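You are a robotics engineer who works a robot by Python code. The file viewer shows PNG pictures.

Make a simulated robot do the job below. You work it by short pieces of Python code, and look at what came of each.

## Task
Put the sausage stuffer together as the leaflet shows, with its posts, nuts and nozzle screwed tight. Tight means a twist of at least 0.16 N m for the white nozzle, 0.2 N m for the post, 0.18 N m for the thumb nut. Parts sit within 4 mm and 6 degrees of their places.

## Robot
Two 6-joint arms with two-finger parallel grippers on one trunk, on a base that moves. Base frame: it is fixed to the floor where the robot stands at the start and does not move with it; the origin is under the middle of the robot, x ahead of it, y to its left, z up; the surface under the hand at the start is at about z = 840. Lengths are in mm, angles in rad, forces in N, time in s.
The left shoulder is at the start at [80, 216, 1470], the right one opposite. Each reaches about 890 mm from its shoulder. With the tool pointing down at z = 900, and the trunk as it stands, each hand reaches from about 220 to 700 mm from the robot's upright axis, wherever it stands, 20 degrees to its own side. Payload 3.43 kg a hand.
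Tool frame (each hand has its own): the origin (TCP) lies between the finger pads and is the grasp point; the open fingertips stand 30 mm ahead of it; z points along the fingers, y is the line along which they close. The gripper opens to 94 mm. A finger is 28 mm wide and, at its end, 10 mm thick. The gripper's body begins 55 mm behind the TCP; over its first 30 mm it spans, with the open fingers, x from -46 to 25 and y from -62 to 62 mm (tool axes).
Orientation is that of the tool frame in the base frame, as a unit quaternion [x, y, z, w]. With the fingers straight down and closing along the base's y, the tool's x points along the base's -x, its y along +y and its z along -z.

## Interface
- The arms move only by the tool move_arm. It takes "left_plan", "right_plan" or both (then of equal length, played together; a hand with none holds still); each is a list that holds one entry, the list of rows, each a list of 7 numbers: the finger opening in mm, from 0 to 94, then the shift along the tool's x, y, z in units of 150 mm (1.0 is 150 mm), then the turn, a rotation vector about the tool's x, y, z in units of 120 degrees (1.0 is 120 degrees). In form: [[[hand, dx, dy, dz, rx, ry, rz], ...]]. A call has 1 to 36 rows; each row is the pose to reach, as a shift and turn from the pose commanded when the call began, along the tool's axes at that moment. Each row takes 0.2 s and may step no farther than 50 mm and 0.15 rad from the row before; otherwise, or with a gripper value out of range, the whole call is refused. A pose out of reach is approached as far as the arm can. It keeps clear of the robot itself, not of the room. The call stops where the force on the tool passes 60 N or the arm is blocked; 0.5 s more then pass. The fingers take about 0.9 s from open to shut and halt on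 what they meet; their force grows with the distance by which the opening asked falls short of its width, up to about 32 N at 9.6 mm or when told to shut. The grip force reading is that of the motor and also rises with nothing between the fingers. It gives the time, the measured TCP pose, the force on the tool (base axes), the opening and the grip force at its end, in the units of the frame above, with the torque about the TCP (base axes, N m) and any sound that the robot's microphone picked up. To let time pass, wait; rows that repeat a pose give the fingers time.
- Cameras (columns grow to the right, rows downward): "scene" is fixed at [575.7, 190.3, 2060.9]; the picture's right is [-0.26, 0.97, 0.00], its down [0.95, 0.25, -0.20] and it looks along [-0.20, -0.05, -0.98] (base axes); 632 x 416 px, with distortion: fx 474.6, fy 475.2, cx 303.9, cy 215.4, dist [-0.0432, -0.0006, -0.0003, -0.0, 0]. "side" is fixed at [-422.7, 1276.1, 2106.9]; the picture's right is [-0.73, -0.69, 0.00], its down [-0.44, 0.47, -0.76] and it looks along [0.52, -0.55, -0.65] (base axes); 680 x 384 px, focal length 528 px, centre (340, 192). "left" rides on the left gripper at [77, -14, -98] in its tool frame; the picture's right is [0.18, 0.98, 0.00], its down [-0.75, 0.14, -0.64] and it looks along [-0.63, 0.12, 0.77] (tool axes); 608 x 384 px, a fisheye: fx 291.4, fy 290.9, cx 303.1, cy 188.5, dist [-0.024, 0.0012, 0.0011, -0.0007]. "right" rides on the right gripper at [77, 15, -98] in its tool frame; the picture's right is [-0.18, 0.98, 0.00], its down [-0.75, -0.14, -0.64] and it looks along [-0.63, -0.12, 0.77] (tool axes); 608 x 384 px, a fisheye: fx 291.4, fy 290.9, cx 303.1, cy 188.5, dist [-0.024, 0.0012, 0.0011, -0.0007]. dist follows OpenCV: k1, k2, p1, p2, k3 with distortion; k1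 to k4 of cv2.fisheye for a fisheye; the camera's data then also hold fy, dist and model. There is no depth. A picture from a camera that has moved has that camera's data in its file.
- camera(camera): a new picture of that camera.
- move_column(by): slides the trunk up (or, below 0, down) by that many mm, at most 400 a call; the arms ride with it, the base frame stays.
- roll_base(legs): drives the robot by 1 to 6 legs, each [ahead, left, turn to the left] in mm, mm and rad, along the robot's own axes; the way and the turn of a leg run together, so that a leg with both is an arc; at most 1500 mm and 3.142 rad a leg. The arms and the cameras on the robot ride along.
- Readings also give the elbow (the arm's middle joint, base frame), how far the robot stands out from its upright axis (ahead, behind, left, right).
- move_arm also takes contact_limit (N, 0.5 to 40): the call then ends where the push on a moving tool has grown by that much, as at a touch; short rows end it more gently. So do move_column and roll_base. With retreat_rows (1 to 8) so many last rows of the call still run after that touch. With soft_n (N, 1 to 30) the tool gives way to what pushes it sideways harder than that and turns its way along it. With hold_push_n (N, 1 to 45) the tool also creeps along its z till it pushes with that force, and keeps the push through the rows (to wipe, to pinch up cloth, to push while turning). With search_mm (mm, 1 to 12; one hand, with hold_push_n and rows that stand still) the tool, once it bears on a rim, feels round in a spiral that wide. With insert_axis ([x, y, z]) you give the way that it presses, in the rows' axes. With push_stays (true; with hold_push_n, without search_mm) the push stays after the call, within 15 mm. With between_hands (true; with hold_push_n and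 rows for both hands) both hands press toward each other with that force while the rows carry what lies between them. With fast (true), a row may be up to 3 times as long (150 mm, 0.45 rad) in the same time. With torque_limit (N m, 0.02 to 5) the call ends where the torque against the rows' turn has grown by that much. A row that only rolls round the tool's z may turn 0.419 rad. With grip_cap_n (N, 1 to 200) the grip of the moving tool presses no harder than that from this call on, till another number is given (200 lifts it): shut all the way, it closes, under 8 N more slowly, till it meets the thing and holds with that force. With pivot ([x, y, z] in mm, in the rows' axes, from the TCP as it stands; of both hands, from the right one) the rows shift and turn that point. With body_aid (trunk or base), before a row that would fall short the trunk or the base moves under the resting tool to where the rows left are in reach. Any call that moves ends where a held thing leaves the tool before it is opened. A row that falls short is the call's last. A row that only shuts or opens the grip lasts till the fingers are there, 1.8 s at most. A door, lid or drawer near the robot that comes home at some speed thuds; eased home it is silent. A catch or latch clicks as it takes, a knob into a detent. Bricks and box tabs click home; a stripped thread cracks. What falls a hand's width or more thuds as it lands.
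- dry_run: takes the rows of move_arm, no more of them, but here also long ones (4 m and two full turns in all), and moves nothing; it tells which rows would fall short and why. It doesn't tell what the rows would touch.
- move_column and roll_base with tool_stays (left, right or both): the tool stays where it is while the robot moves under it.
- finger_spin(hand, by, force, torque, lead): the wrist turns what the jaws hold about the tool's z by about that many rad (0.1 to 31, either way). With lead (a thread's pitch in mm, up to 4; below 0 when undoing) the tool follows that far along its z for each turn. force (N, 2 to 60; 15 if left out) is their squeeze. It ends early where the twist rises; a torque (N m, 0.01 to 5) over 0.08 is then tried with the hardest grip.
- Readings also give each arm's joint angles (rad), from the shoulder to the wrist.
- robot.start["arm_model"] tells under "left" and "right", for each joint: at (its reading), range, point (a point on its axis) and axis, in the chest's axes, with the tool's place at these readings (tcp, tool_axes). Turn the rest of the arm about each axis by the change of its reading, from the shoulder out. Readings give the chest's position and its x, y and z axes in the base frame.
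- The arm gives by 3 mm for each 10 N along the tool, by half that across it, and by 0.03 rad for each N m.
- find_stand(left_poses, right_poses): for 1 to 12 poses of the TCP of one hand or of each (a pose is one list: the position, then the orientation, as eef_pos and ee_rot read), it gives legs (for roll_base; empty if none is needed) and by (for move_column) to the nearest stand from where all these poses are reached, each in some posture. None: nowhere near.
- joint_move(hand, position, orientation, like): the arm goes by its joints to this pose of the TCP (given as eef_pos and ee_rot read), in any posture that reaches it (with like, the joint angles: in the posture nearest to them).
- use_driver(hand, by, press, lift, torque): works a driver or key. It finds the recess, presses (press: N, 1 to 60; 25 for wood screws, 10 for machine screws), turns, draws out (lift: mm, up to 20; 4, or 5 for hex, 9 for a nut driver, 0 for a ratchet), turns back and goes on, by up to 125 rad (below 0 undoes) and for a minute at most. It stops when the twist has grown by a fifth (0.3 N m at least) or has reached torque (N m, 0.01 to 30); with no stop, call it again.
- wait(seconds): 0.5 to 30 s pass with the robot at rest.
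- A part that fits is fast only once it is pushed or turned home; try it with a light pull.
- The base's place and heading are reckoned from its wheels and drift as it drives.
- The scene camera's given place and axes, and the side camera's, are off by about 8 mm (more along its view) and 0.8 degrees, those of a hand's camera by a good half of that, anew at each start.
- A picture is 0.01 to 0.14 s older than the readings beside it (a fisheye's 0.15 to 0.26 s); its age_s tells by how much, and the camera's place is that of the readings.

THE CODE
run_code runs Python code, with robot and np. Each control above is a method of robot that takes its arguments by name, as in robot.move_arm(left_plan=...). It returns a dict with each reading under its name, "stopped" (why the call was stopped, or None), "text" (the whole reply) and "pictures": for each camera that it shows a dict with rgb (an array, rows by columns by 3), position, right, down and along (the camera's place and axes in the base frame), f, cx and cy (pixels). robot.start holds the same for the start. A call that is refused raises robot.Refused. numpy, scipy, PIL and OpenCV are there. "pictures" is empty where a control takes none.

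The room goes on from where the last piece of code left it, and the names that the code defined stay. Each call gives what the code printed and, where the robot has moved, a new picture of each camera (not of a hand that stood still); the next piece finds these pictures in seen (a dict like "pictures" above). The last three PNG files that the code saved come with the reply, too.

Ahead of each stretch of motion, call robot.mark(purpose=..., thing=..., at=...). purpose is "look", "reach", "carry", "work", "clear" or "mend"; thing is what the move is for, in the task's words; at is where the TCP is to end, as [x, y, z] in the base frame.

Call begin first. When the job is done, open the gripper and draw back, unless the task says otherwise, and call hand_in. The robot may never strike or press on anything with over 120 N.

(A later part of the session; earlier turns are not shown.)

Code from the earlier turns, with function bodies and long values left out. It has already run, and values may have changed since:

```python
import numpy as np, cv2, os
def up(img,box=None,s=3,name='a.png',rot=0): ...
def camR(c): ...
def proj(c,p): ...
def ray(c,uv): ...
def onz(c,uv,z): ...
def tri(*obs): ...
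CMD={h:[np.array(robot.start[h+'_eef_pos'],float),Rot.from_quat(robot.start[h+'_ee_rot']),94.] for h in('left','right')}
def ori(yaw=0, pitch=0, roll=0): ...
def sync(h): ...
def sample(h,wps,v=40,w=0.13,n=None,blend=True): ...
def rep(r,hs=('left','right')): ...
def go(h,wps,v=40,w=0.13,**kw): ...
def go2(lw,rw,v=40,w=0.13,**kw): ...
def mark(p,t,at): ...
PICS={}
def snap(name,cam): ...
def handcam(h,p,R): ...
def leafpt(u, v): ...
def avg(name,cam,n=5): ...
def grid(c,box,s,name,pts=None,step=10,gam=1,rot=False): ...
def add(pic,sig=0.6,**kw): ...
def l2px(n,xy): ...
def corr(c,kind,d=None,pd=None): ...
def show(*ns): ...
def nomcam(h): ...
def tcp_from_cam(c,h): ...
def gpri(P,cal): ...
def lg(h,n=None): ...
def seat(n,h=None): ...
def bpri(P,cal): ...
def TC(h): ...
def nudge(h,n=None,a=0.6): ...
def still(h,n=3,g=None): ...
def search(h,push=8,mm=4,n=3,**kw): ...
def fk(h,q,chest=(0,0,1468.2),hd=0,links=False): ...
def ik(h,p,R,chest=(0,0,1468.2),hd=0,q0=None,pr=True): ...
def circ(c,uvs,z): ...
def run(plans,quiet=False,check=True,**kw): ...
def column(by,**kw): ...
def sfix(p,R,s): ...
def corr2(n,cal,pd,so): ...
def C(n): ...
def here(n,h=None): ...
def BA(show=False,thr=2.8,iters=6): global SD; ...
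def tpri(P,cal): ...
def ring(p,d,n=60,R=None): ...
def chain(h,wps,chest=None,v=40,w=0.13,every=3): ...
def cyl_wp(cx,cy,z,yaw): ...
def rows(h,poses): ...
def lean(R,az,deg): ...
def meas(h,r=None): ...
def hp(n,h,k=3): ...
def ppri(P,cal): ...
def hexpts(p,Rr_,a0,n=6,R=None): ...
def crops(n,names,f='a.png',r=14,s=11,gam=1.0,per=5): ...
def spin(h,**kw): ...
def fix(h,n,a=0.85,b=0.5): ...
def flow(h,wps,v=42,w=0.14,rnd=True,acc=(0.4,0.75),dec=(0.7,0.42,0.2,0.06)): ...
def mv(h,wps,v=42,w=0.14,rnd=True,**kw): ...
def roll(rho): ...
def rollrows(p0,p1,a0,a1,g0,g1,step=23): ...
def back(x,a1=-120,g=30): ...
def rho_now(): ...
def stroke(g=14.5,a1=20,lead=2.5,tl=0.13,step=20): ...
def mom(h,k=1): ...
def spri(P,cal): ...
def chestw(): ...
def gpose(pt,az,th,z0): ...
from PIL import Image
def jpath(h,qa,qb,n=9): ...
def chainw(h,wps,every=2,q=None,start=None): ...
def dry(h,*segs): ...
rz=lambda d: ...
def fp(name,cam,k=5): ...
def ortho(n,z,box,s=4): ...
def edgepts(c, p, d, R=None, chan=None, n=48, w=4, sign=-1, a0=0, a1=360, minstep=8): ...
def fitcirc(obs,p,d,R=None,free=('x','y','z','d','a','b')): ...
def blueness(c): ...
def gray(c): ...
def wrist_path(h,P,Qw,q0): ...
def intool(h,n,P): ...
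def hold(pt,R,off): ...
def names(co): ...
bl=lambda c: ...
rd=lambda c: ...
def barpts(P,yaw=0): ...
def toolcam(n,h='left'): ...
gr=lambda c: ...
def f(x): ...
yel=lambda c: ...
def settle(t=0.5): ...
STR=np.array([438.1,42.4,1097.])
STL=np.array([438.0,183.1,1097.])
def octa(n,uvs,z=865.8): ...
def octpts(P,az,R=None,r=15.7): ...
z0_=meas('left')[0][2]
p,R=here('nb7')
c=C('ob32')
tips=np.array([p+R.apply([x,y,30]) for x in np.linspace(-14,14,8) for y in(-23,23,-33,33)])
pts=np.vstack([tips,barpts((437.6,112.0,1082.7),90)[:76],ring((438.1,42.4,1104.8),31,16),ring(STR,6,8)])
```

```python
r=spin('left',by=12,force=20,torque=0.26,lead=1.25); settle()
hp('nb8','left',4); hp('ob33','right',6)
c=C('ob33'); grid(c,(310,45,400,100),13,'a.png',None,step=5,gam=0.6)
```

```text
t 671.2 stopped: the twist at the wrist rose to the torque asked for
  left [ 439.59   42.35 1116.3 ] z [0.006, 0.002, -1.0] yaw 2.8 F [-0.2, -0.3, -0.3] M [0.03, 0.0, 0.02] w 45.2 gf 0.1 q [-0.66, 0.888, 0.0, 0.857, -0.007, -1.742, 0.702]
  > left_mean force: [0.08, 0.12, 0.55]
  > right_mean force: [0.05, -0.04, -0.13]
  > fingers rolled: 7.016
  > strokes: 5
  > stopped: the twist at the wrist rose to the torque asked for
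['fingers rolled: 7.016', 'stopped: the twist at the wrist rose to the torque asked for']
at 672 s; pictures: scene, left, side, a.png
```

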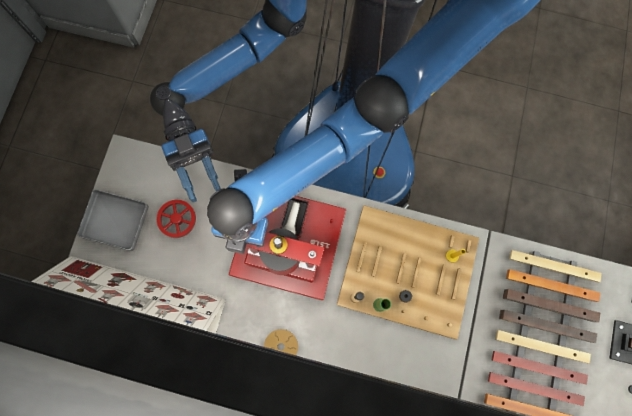

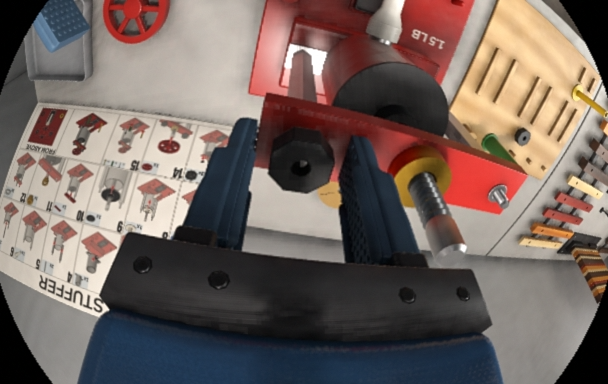

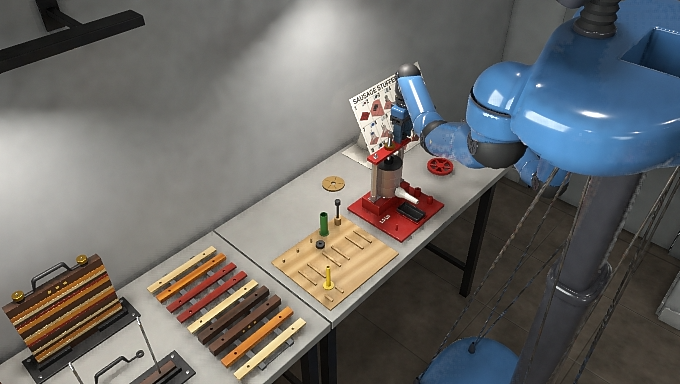

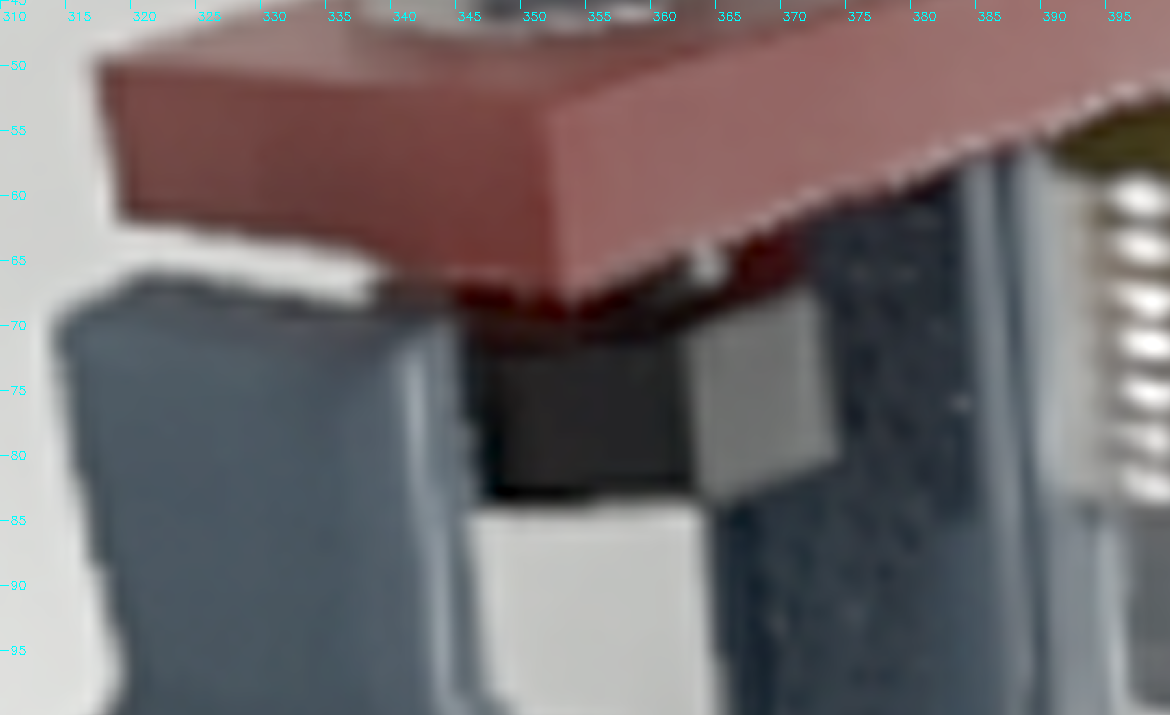

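```python
p,R,g=CMD['left']; CMD['left'][2]=45
RN=ori(-4.2); NA=np.array([449.2,435.3,865.8]); pgN=NA+[0,0,11.8]; preN=pgN+[0,0,36]
WL=[(p+[-2,0,26],ori(2,0),45,18),((400,54,1148),ori(0,4),45,30),((374,118,1148),ori(-2,11),45),((372,240,1115),ori(-4,15),45),((425,405,995),ori(-4.2,4),44),(preN,RN,42)]
chainw('left',WL,every=3)
mark('reach','thumb nut',pgN)
r=mv('left',WL); settle()
hp('na1','left',4); lg('left','na1'); fp('S33','scene',8); hp('ob34','right',6); c=C('na1')
grid(c,(250,70,360,180),8,'a.png',proj(c,np.vstack([octpts(NA,18.3),ring(NA,8,16)])),step=10,gam=0.6)
```

```text
left [ 439.   42. 1123.] q [-0.66  0.9   0.86 -0.   -1.75  0.7 ] err 0.0 elbow [ 185.  236. 1305.]
left [ 399.   65. 1147.] q [-0.69  0.71  1.3  -0.06 -1.94  0.65] err 0.0 elbow [ 146.  256. 1250.]
left [ 373.  173. 1133.] q [-0.58  0.4   1.77 -0.12 -1.98  0.46] err 0.0 elbow [  90.  327. 1183.]
left [ 384.  278. 1087.] q [-0.35  0.26  1.83 -0.06 -1.88  0.24] err 0.0 elbow [  63.  379. 1161.]
left [ 414.  371. 1020.] q [-0.12  0.29  1.58 -0.   -1.76  0.04] err 0.0 elbow [  79.  407. 1165.]
left [442. 426. 938.] q [ 0.    0.41  1.14  0.   -1.53 -0.08] err 0.0 elbow [ 121.  424. 1185.]
left [449. 435. 914.] q [ 0.02  0.47  0.97  0.   -1.44 -0.1 ] err 0.0 elbow [ 139.  427. 1196.]
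t 675.8 stopped: None
  left [448.67 435.77 911.2 ] z [-0.0, -0.004, -1.0] yaw -4.2 F [-0.8, -0.6, -0.3] M [-0.01, -0.03, 0.01] w 41.8 gf 0.0 q [0.023, 0.464, 0.0, 0.979, 0.003, -1.443, -0.103]
  > left joints allow a turn about the tool's z of: [2.793, -2.967]
read-cmd / cam-cmd [-0.53  0.27 -2.1 ] [-0.12 -0.11 -0.04] [-1.03 -0.05 -2.15] [-0.22 -0.13 -0.01]
at 676 s; pictures: scene, left, side, a.png
```

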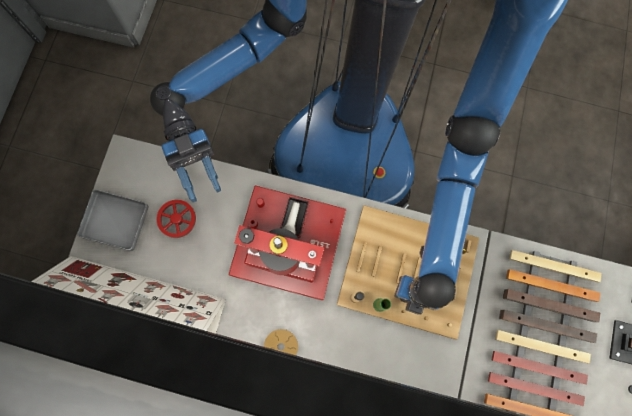

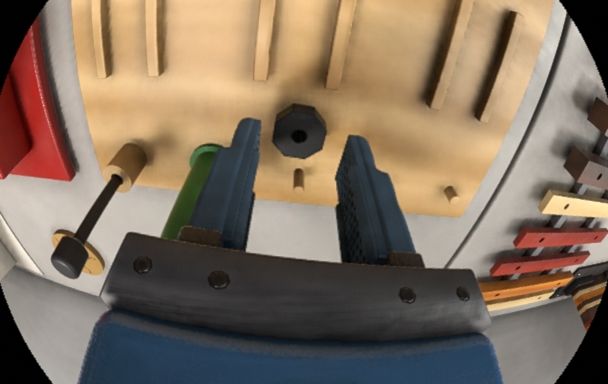

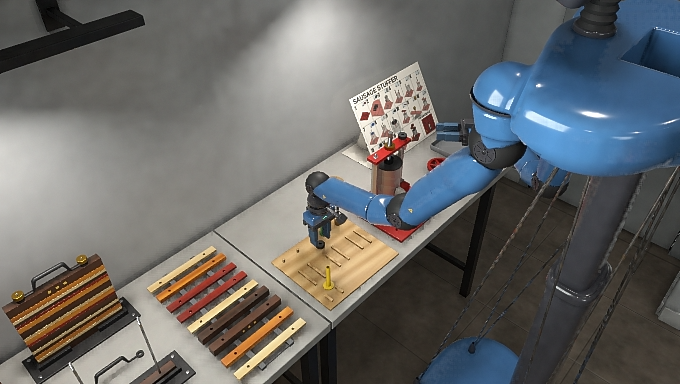

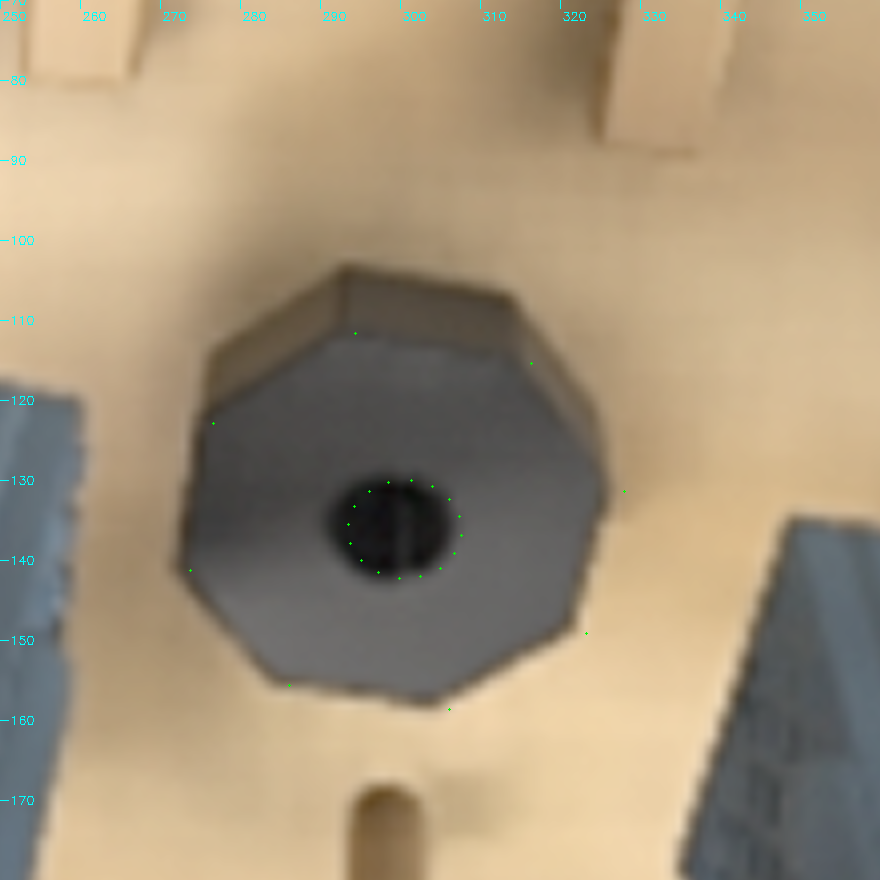

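```python
pgN=NA+[0.0,-0.8,12.3]
r=go('left',[(pgN+[0,0,6],RN,40,10),(pgN,RN,40,3)],contact_limit=4); settle()
hp('na2','left',4); lg('left','na2'); tc=toolcam('na2')
Pn=np.array([0,0,11.4])
grid(tc,(235,120,355,240),8,'a.png',proj(tc,np.vstack([octpts(Pn,22.5),ring(Pn,8,16)])),step=10,gam=0.6)
```

```text
t 678.2 stopped: None
  left [448.07 434.87 878.1 ] z [-0.002, -0.004, -1.0] yaw -4.2 F [0.7, 0.0, -0.2] M [-0.03, -0.04, 0.01] w 40.0 gf 0.0 q [0.019, 0.511, 0.0, 0.789, 0.003, -1.3, -0.099]
  > left joints allow a turn about the tool's z of: [2.793, -2.967]
read-cmd / cam-cmd [-1.03  0.37  0.3 ] [-0.23  0.01 -0.04] [-1.17 -0.01  0.31] [-0.09 -0.16 -0.06]
at 679 s; pictures: scene, left, side, a.png
```

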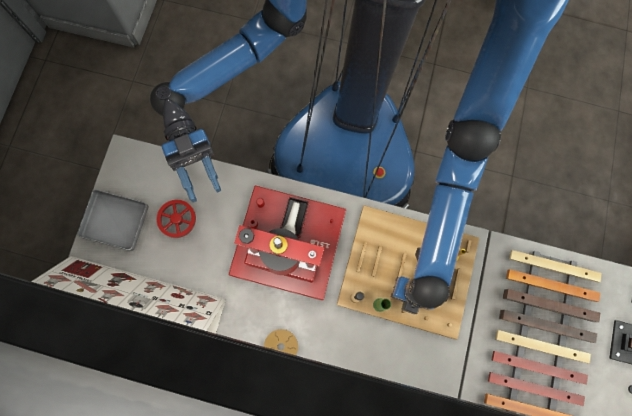

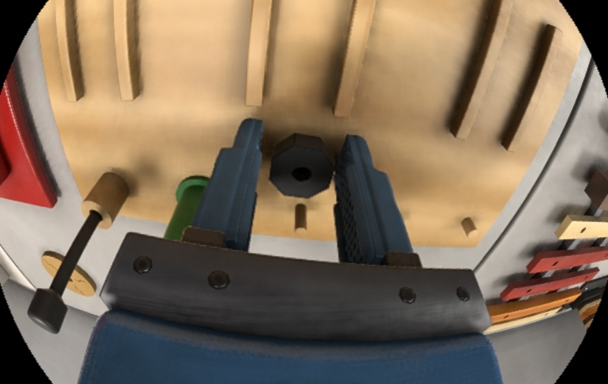

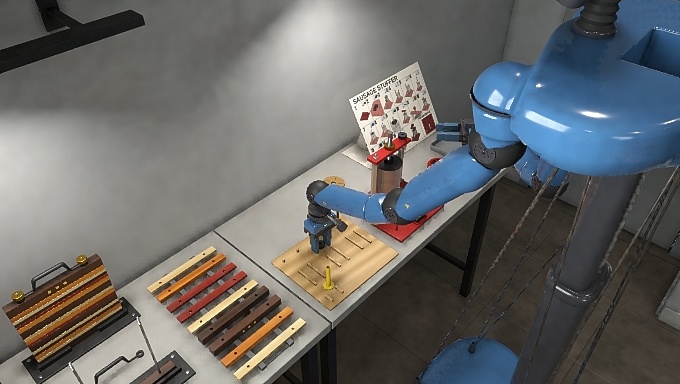

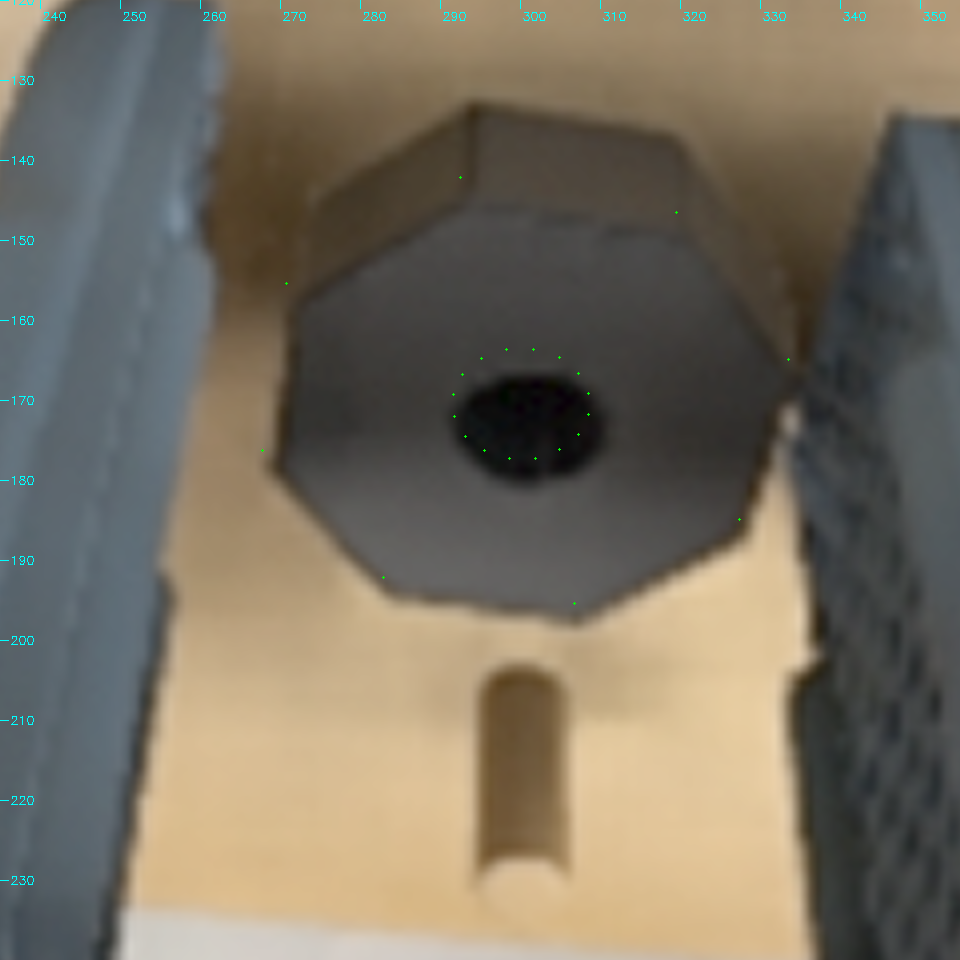

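```python
p,R,g=CMD['left']; p1=p+[1.6,0.2,-0.4]
run({'left':[(p1,R,40),(p1,R,40),(p1,R,15),(p1,R,15),(p1,R,15),(p1,R,15)]})
hp('na3','left',4); tc=toolcam('na3'); lg('left','na3')
uv=edgepts(tc,Pn,8.8,chan=gray(tc),w=4,sign=1,n=30,minstep=4)
for z in(11,11.8,12.6): fitcirc([(tc,uv)],(0,0,z),8.8,free=('x','y','d'))
OFFN=np.array([0,0,30.8]); RN2=ori(-24,1.0)
WN=[(p1+[0,0,25],R,None,20),((440,420,985),ori(-6,3)),((435,300,1110),ori(-18,12)),((438,215,1138),ori(-24,6),None,30),hold(STL+[0,0,4.5],RN2,OFFN)+(None,14)]
chainw('left',WN,every=2); dry('left',WN,[hold(STL,ori(-24),OFFN),hold(STL-[0,0,12],ori(-24),OFFN)]);
```

```text
t 680.5 stopped: None
  left [448.47 434.57 877.8 ] z [-0.002, -0.004, -1.0] yaw -4.4 F [-1.8, -0.4, 0.5] M [0.01, 0.03, -0.02] w 28.6 gf 31.8 q [0.021, 0.52, 0.0, 0.773, 0.003, -1.293, -0.101]
  > left_mean force: [-0.45, 0.01, 0.86]
  > right_mean force: [0.09, -0.08, -0.07]
  > left joints allow a turn about the tool's z of: [2.793, -2.967]
read-cmd / cam-cmd [-2.33 -0.13  0.1 ] [-0.23  0.12 -0.15] [-1.55  0.35 -1.6 ] [-0.16  0.06 -0.01]
{'x': -0.68, 'y': -0.07, 'z': 11.0, 'd': 8.65, 'a': 0.0, 'b': 0.0} rms 0.21 n 30
{'x': -1.26, 'y': 0.03, 'z': 11.8, 'd': 8.71, 'a': 0.0, 'b': 0.0} rms 0.21 n 30
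{'x': -1.84, 'y': 0.13, 'z': 12.6, 'd': 8.77, 'a': 0.0, 'b': 0.0} rms 0.21 n 30
left [451. 435. 885.] q [ 0.02  0.52  0.8   0.   -1.32 -0.1 ] err 0.0 elbow [ 153.  427. 1205.]
left [447. 429. 934.] q [ 0.01  0.43  1.1   0.   -1.51 -0.1 ] err 0.0 elbow [ 127.  425. 1189.]
left [ 439.  402. 1004.] q [-0.04  0.37  1.42  0.01 -1.71 -0.1 ] err 0.0 elbow [ 106.  416. 1177.]
left [ 437.  347. 1061.] q [-0.15  0.37  1.6   0.02 -1.82 -0.08] err 0.0 elbow [ 103.  399. 1177.]
left [ 436.  293. 1110.] q [-0.26  0.41  1.69  0.02 -1.9  -0.07] err 0.0 elbow [ 112.  378. 1183.]
left [ 437.  240. 1130.] q [-0.36  0.51  1.6   0.   -1.97 -0.04] err 0.0 elbow [ 137.  350. 1203.]
left [ 438.  201. 1136.] q [-0.43  0.59  1.47  0.   -2.   -0.  ] err 0.0 elbow [ 154.  327. 1222.]
left [ 438.  187. 1133.] q [-0.45  0.63  1.4  -0.   -2.    0.02] err 0.0 elbow [ 160.  318. 1230.]
left [ 438.  183. 1132.] q [-0.46  0.64  1.38 -0.   -2.    0.03] err 0.0 elbow [ 162.  316. 1232.]
every row is in reach
at 681 s; pictures: scene, left, side
```

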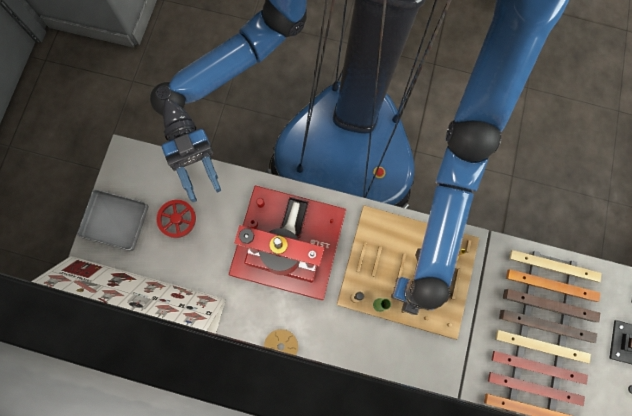

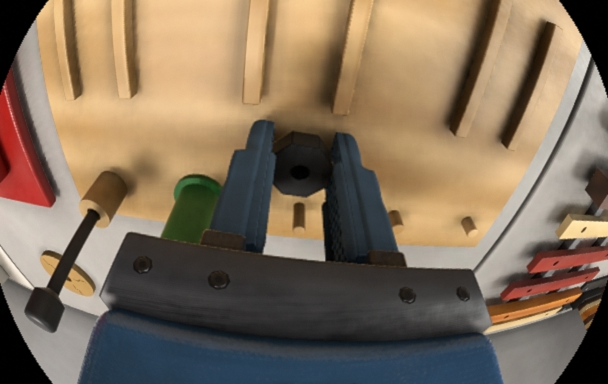

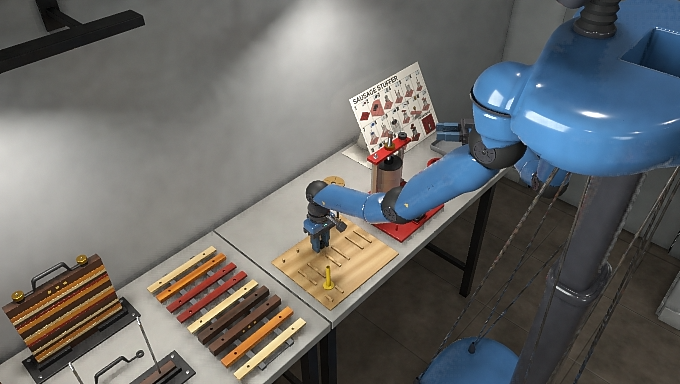

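```python
OFFN=np.array([-0.9,0,30.6]); RN2=ori(-24,2.2)
mark('carry','thumb nut',hold(STL,RN2,OFFN)[0])
WN=[(p1+[0,0,25],R,None,20),((440,420,985),ori(-6,3)),((436,300,1110),ori(-18,13)),((438,218,1138),ori(-24,8),None,30),hold(STL+[0,0,5],RN2,OFFN)+(None,12)]
r=mv('left',WN,v=42); settle()
hp('na4','left',4); hp('ob35','right',6); lg('left','na4')
Pq=STL+[0,0,5]
c=C('ob35'); grid(c,(405,28,465,78),15,'a.png',proj(c,np.vstack([ring(STL,6,12),ring(Pq,19,24),ring(Pq,8,12)])),step=5,gam=0.6)
c=C('na4'); grid(c,(240,90,360,210),8,'b.png',proj(c,np.vstack([ring(STL,6,12),ring(STL-[0,0,12.5],16,24),ring(Pq+[0,0,19.2],8.8,16)])),step=10,gam=0.7)
```

```text
t 684.2 stopped: None
  left [ 434.8   183.34 1132.9 ] z [0.039, -0.02, -0.999] yaw -23.9 F [-0.3, -0.6, 0.2] M [0.03, 0.0, 0.0] w 28.6 gf 31.7 q [-0.456, 0.609, 0.0, 1.431, 0.002, -1.997, 0.033]
  > left joints allow a turn about the tool's z of: [2.967, -2.967]
read-cmd / cam-cmd [-0.91 -0.   -0.24] [ 0.22 -0.07  0.11] [-2.29  0.26 -1.6 ] [ 0.2  -0.13  0.05]
at 685 s; pictures: scene, left, side, a.png, b.png
```

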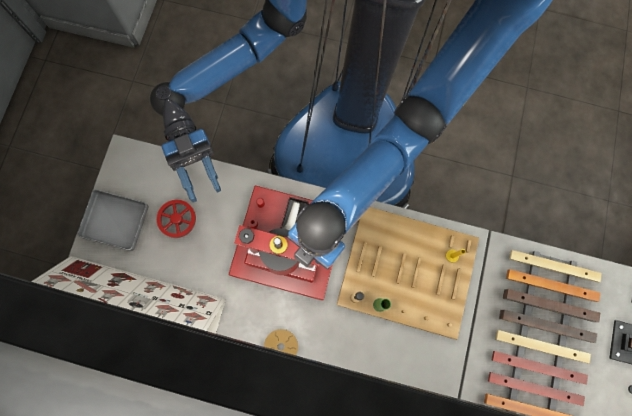

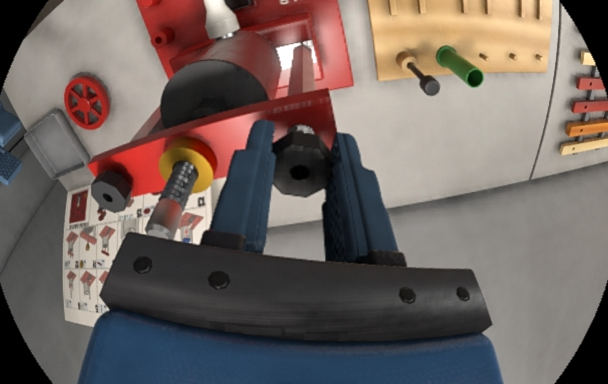

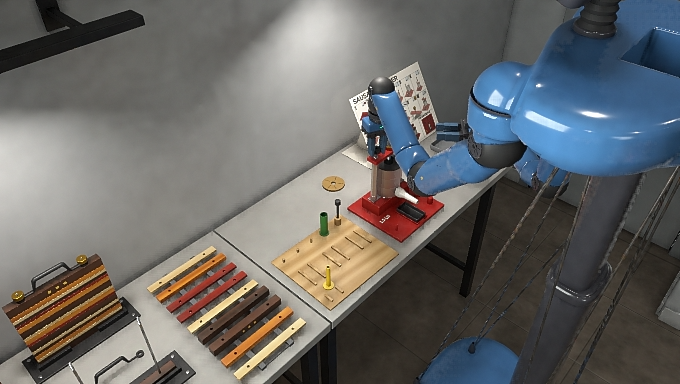

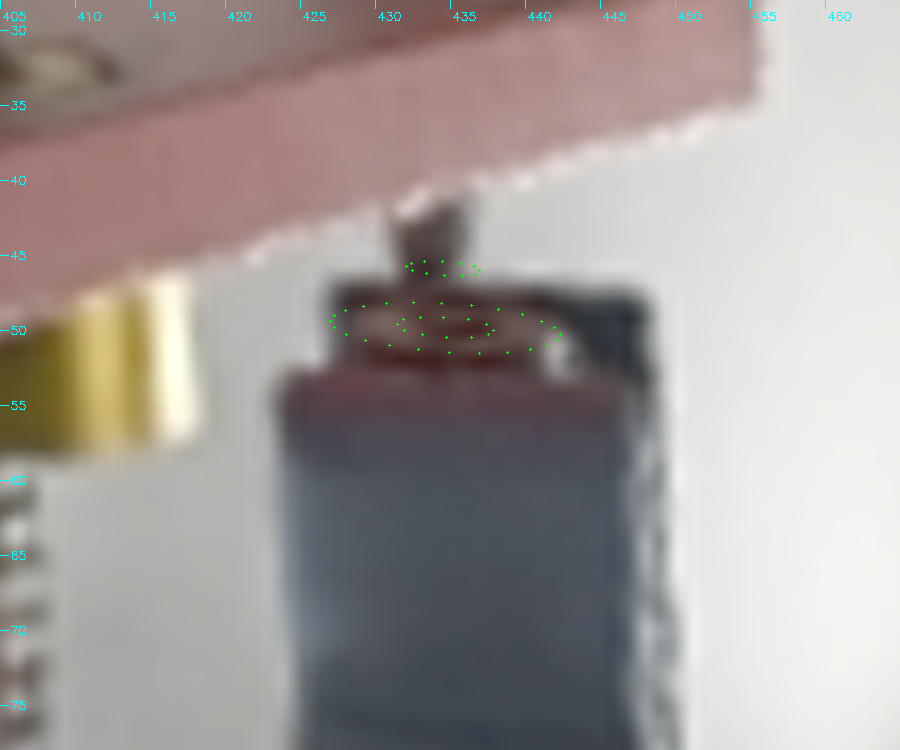

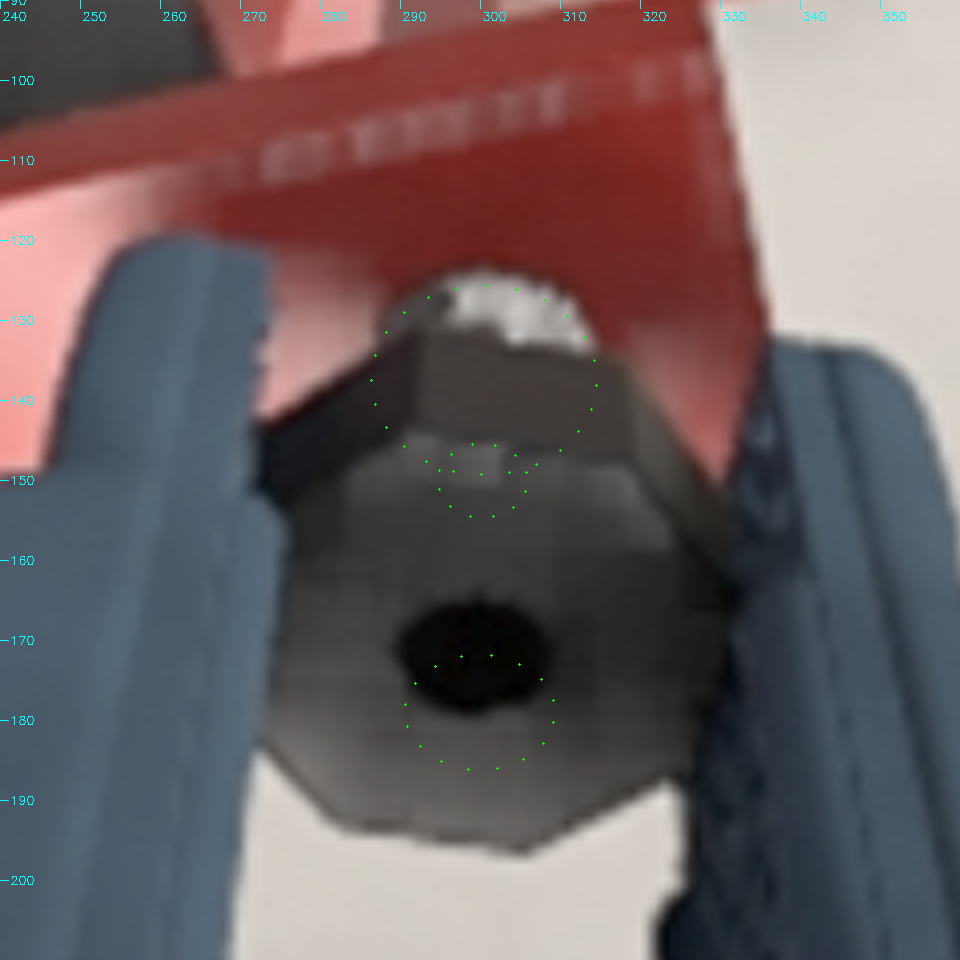

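```python
p,R,g=CMD['left']; b=p+R.apply(OFFN)+[1.5,-0.6,0]; z0_=meas('left')[0][2]
R1=ori(-24,1.7); R2=ori(-24,0.6)
r=go('left',[hold(b+[0,0,-2],R1,OFFN)+(g,2),hold(b+[0,0,-5],ori(-24,1.3),OFFN)+(g,1.5),hold(b+[0,0,-14],R2,OFFN)+(g,2)],contact_limit=4); settle()
print('went down',z0_-meas('left')[0][2])
hp('ob36','right',6)
c=C('ob36'); grid(c,(405,28,465,78),15,'a.png',None,step=5,gam=0.6)
```

```text
t 687.5 stopped: stopped in row 9 (left hand): the force on the tool changed by as much as was asked; the commanded pose now lies on the row's line, as far along as the tool got
  left [ 437.    183.25 1120.5 ] z [0.013, -0.005, -1.0] yaw -23.8 F [0.7, 0.1, 0.9] M [-0.01, 0.02, 0.0] w 28.6 gf 31.8 q [-0.456, 0.621, 0.0, 1.374, 0.0, -1.979, 0.031]
  > left joints allow a turn about the tool's z of: [2.967, -2.967]
  > stopped in row 9 (left hand): the force on the tool changed by as much as was asked; the commanded pose now lies on the row's line, as far along as the tool got
went down 11.799999999999955
at 688 s; pictures: scene, left, side, a.png
```

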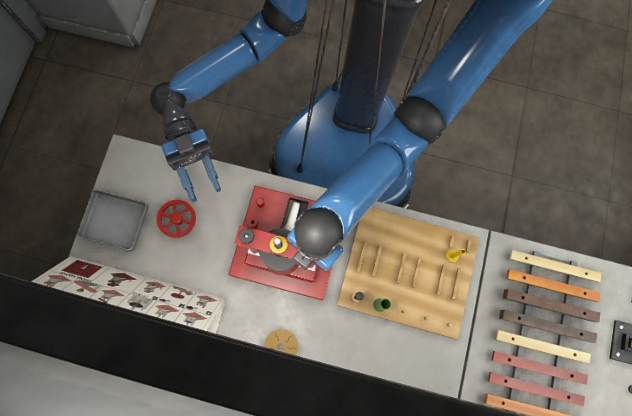

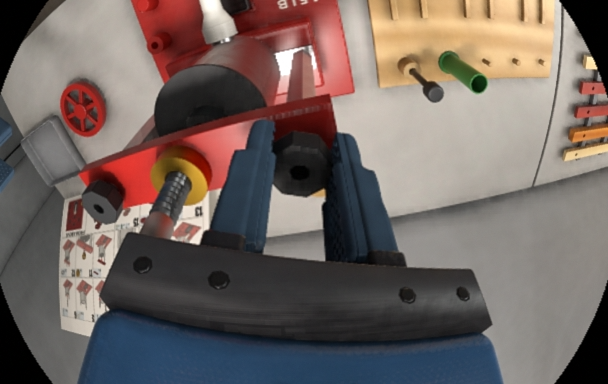

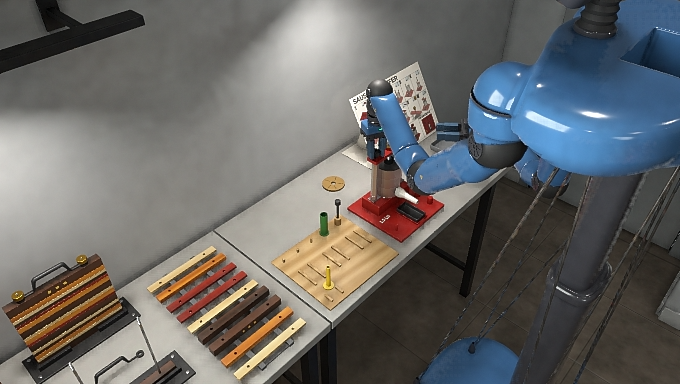

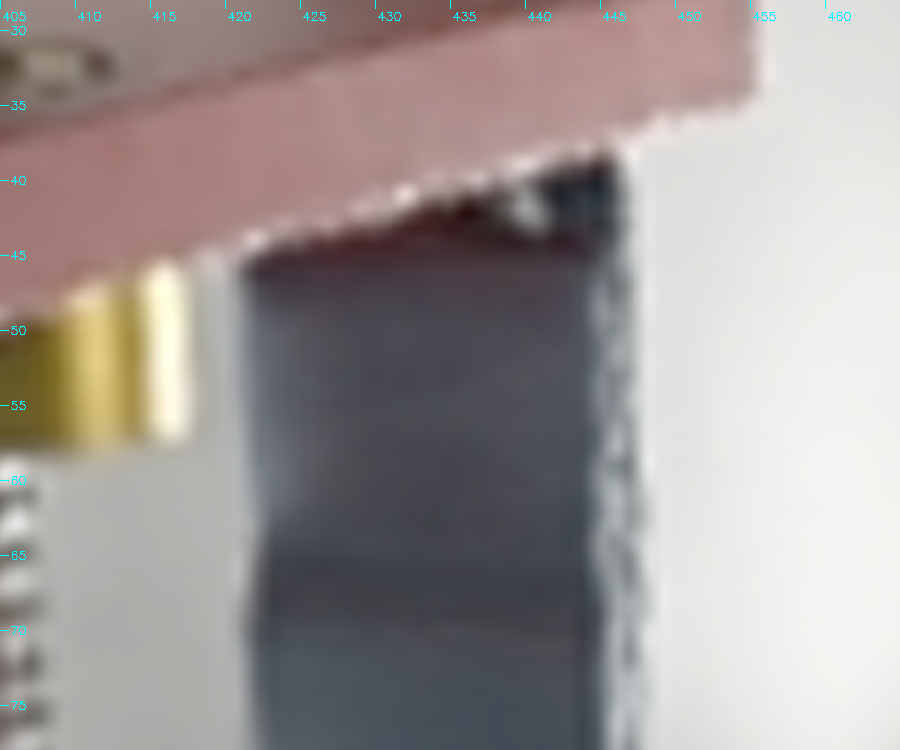

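```python
mark('work','thumb nut',(438.0,183.1,1115.5))
r=spin('left',by=31,force=20,torque=0.26,lead=1.25); settle()
hp('na5','left',4); hp('ob37','right',6)
c=C('ob37'); grid(c,(405,28,465,78),15,'a.png',proj(c,np.vstack([ring((438,183.1,1104),31,16)])),step=5,gam=0.6)
print(here('na5')[0])
```

```text
t 749.2 stopped: None
  left [ 438.9   183.75 1117.  ] z [0.004, -0.01, -1.0] yaw -174.4 F [0.6, -0.6, 0.0] M [0.03, 0.02, -0.02] w 45.1 gf 0.1 q [-0.452, 0.627, 0.0, 1.354, 0.007, -1.97, -2.594]
  > left_mean force: [0.11, 0.12, -0.07]
  > right_mean force: [0.29, -0.02, -0.03]
  > fingers rolled: 18.326
  > strokes: 7
['fingers rolled: 18.326']
[ 438.69  183.75 1116.56]
at 750 s; pictures: scene, left, side, a.png
```

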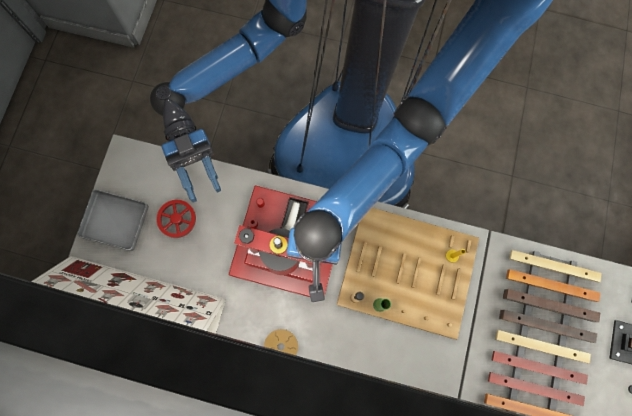

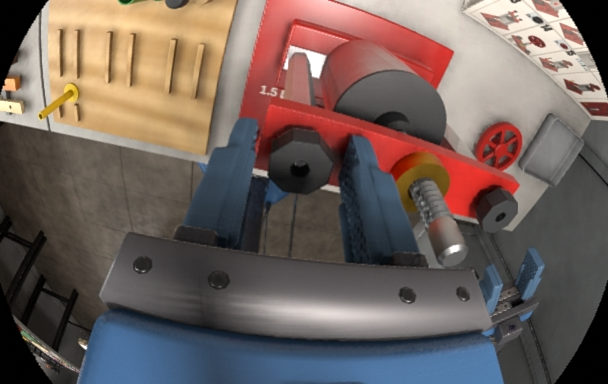

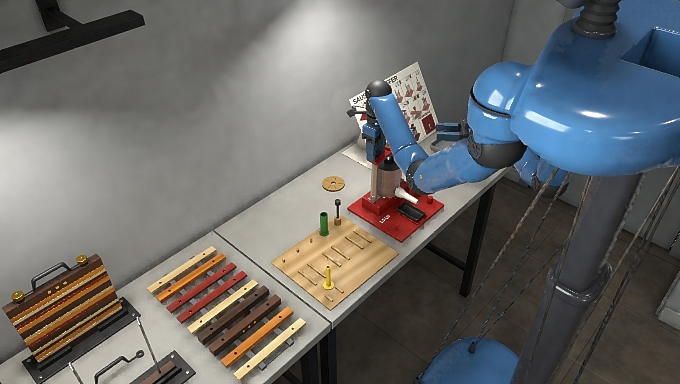

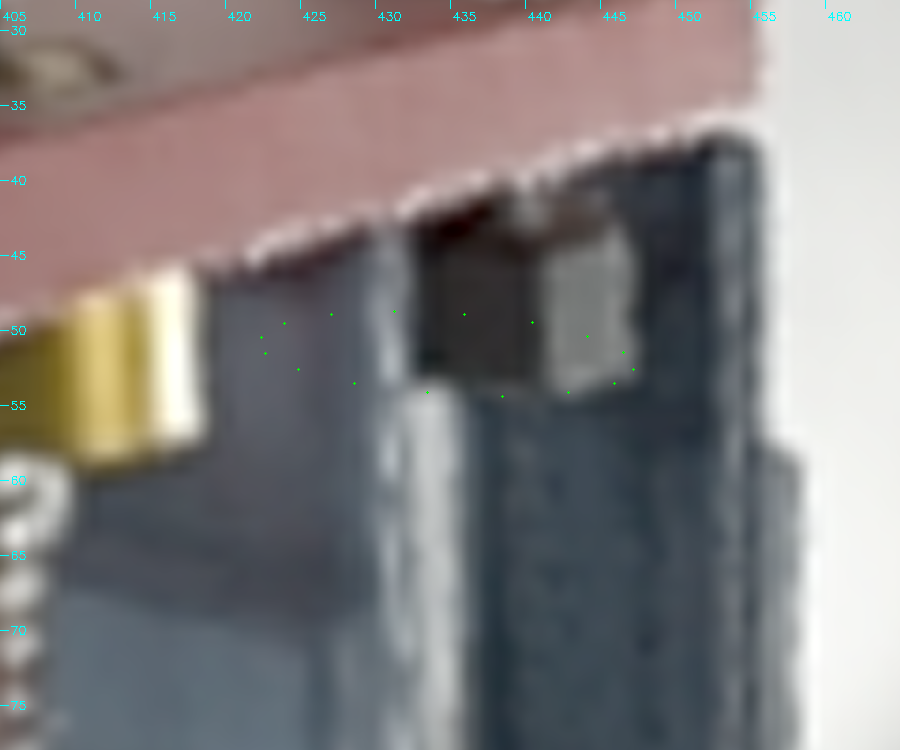

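```python
import inspect
mark('work','thumb nut',[438.9,183.8,1112])
r=spin('left',by=12,force=20,torque=0.26,lead=1.25)
```

```text
t 794.6 stopped: the twist at the wrist rose to the torque asked for
  left [ 438.9   182.95 1116.3 ] z [0.008, -0.006, -1.0] yaw 2.8 F [0.3, -0.4, -0.2] M [-0.02, 0.0, -0.01] w 45.1 gf 0.0 q [-0.454, 0.627, 0.0, 1.351, 0.003, -1.967, 0.496]
  > left_mean force: [-0.11, 0.3, 0.18]
  > right_mean force: [-0.02, 0.04, 0.11]
  > fingers rolled: 7.016
  > strokes: 5
  > stopped: the twist at the wrist rose to the torque asked for
['fingers rolled: 7.016', 'stopped: the twist at the wrist rose to the torque asked for']
at 795 s; pictures: scene, left, side
```

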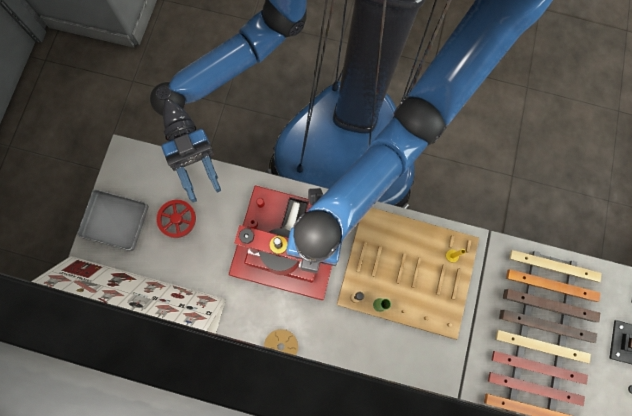

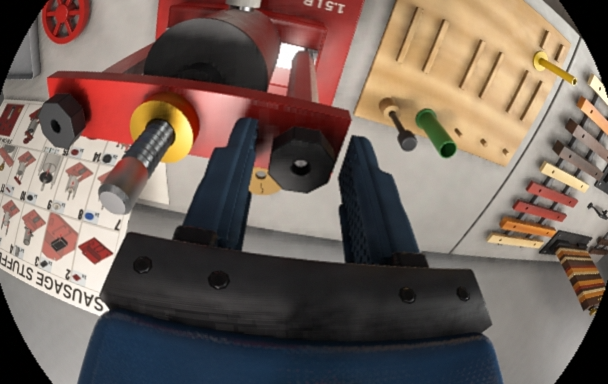

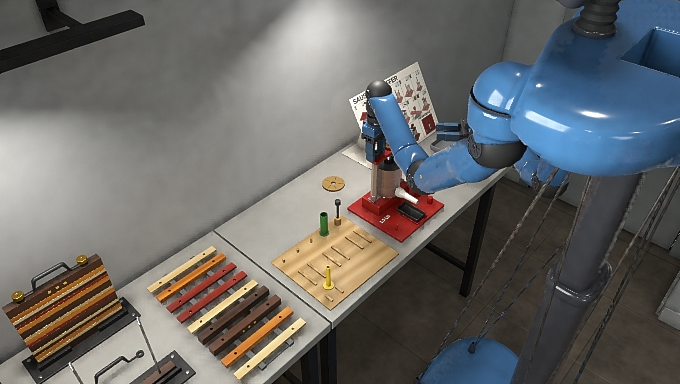

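```python
hp('tl1','left'); hp('ob38','right'); fp('S34','scene'); fp('D34','side')
for n in ['leaf1','leaf2','leaf3']: print(n,PICS[n]['rgb'].shape)
Image.fromarray(np.vstack([cv2.resize(PICS[n]['rgb'],None,fx=2,fy=2,interpolation=cv2.INTER_CUBIC) for n in ['leaf2','leaf3']])).save('a.png')
Image.fromarray(np.vstack([cv2.resize(PICS[n]['rgb'],None,fx=2,fy=2,interpolation=cv2.INTER_CUBIC) for n in ['tl1','ob38']])).save('b.png')
```

```text
leaf1 (384, 608, 3)
leaf2 (384, 608, 3)
leaf3 (384, 608, 3)
at 795 s; pictures: a.png, b.png
```

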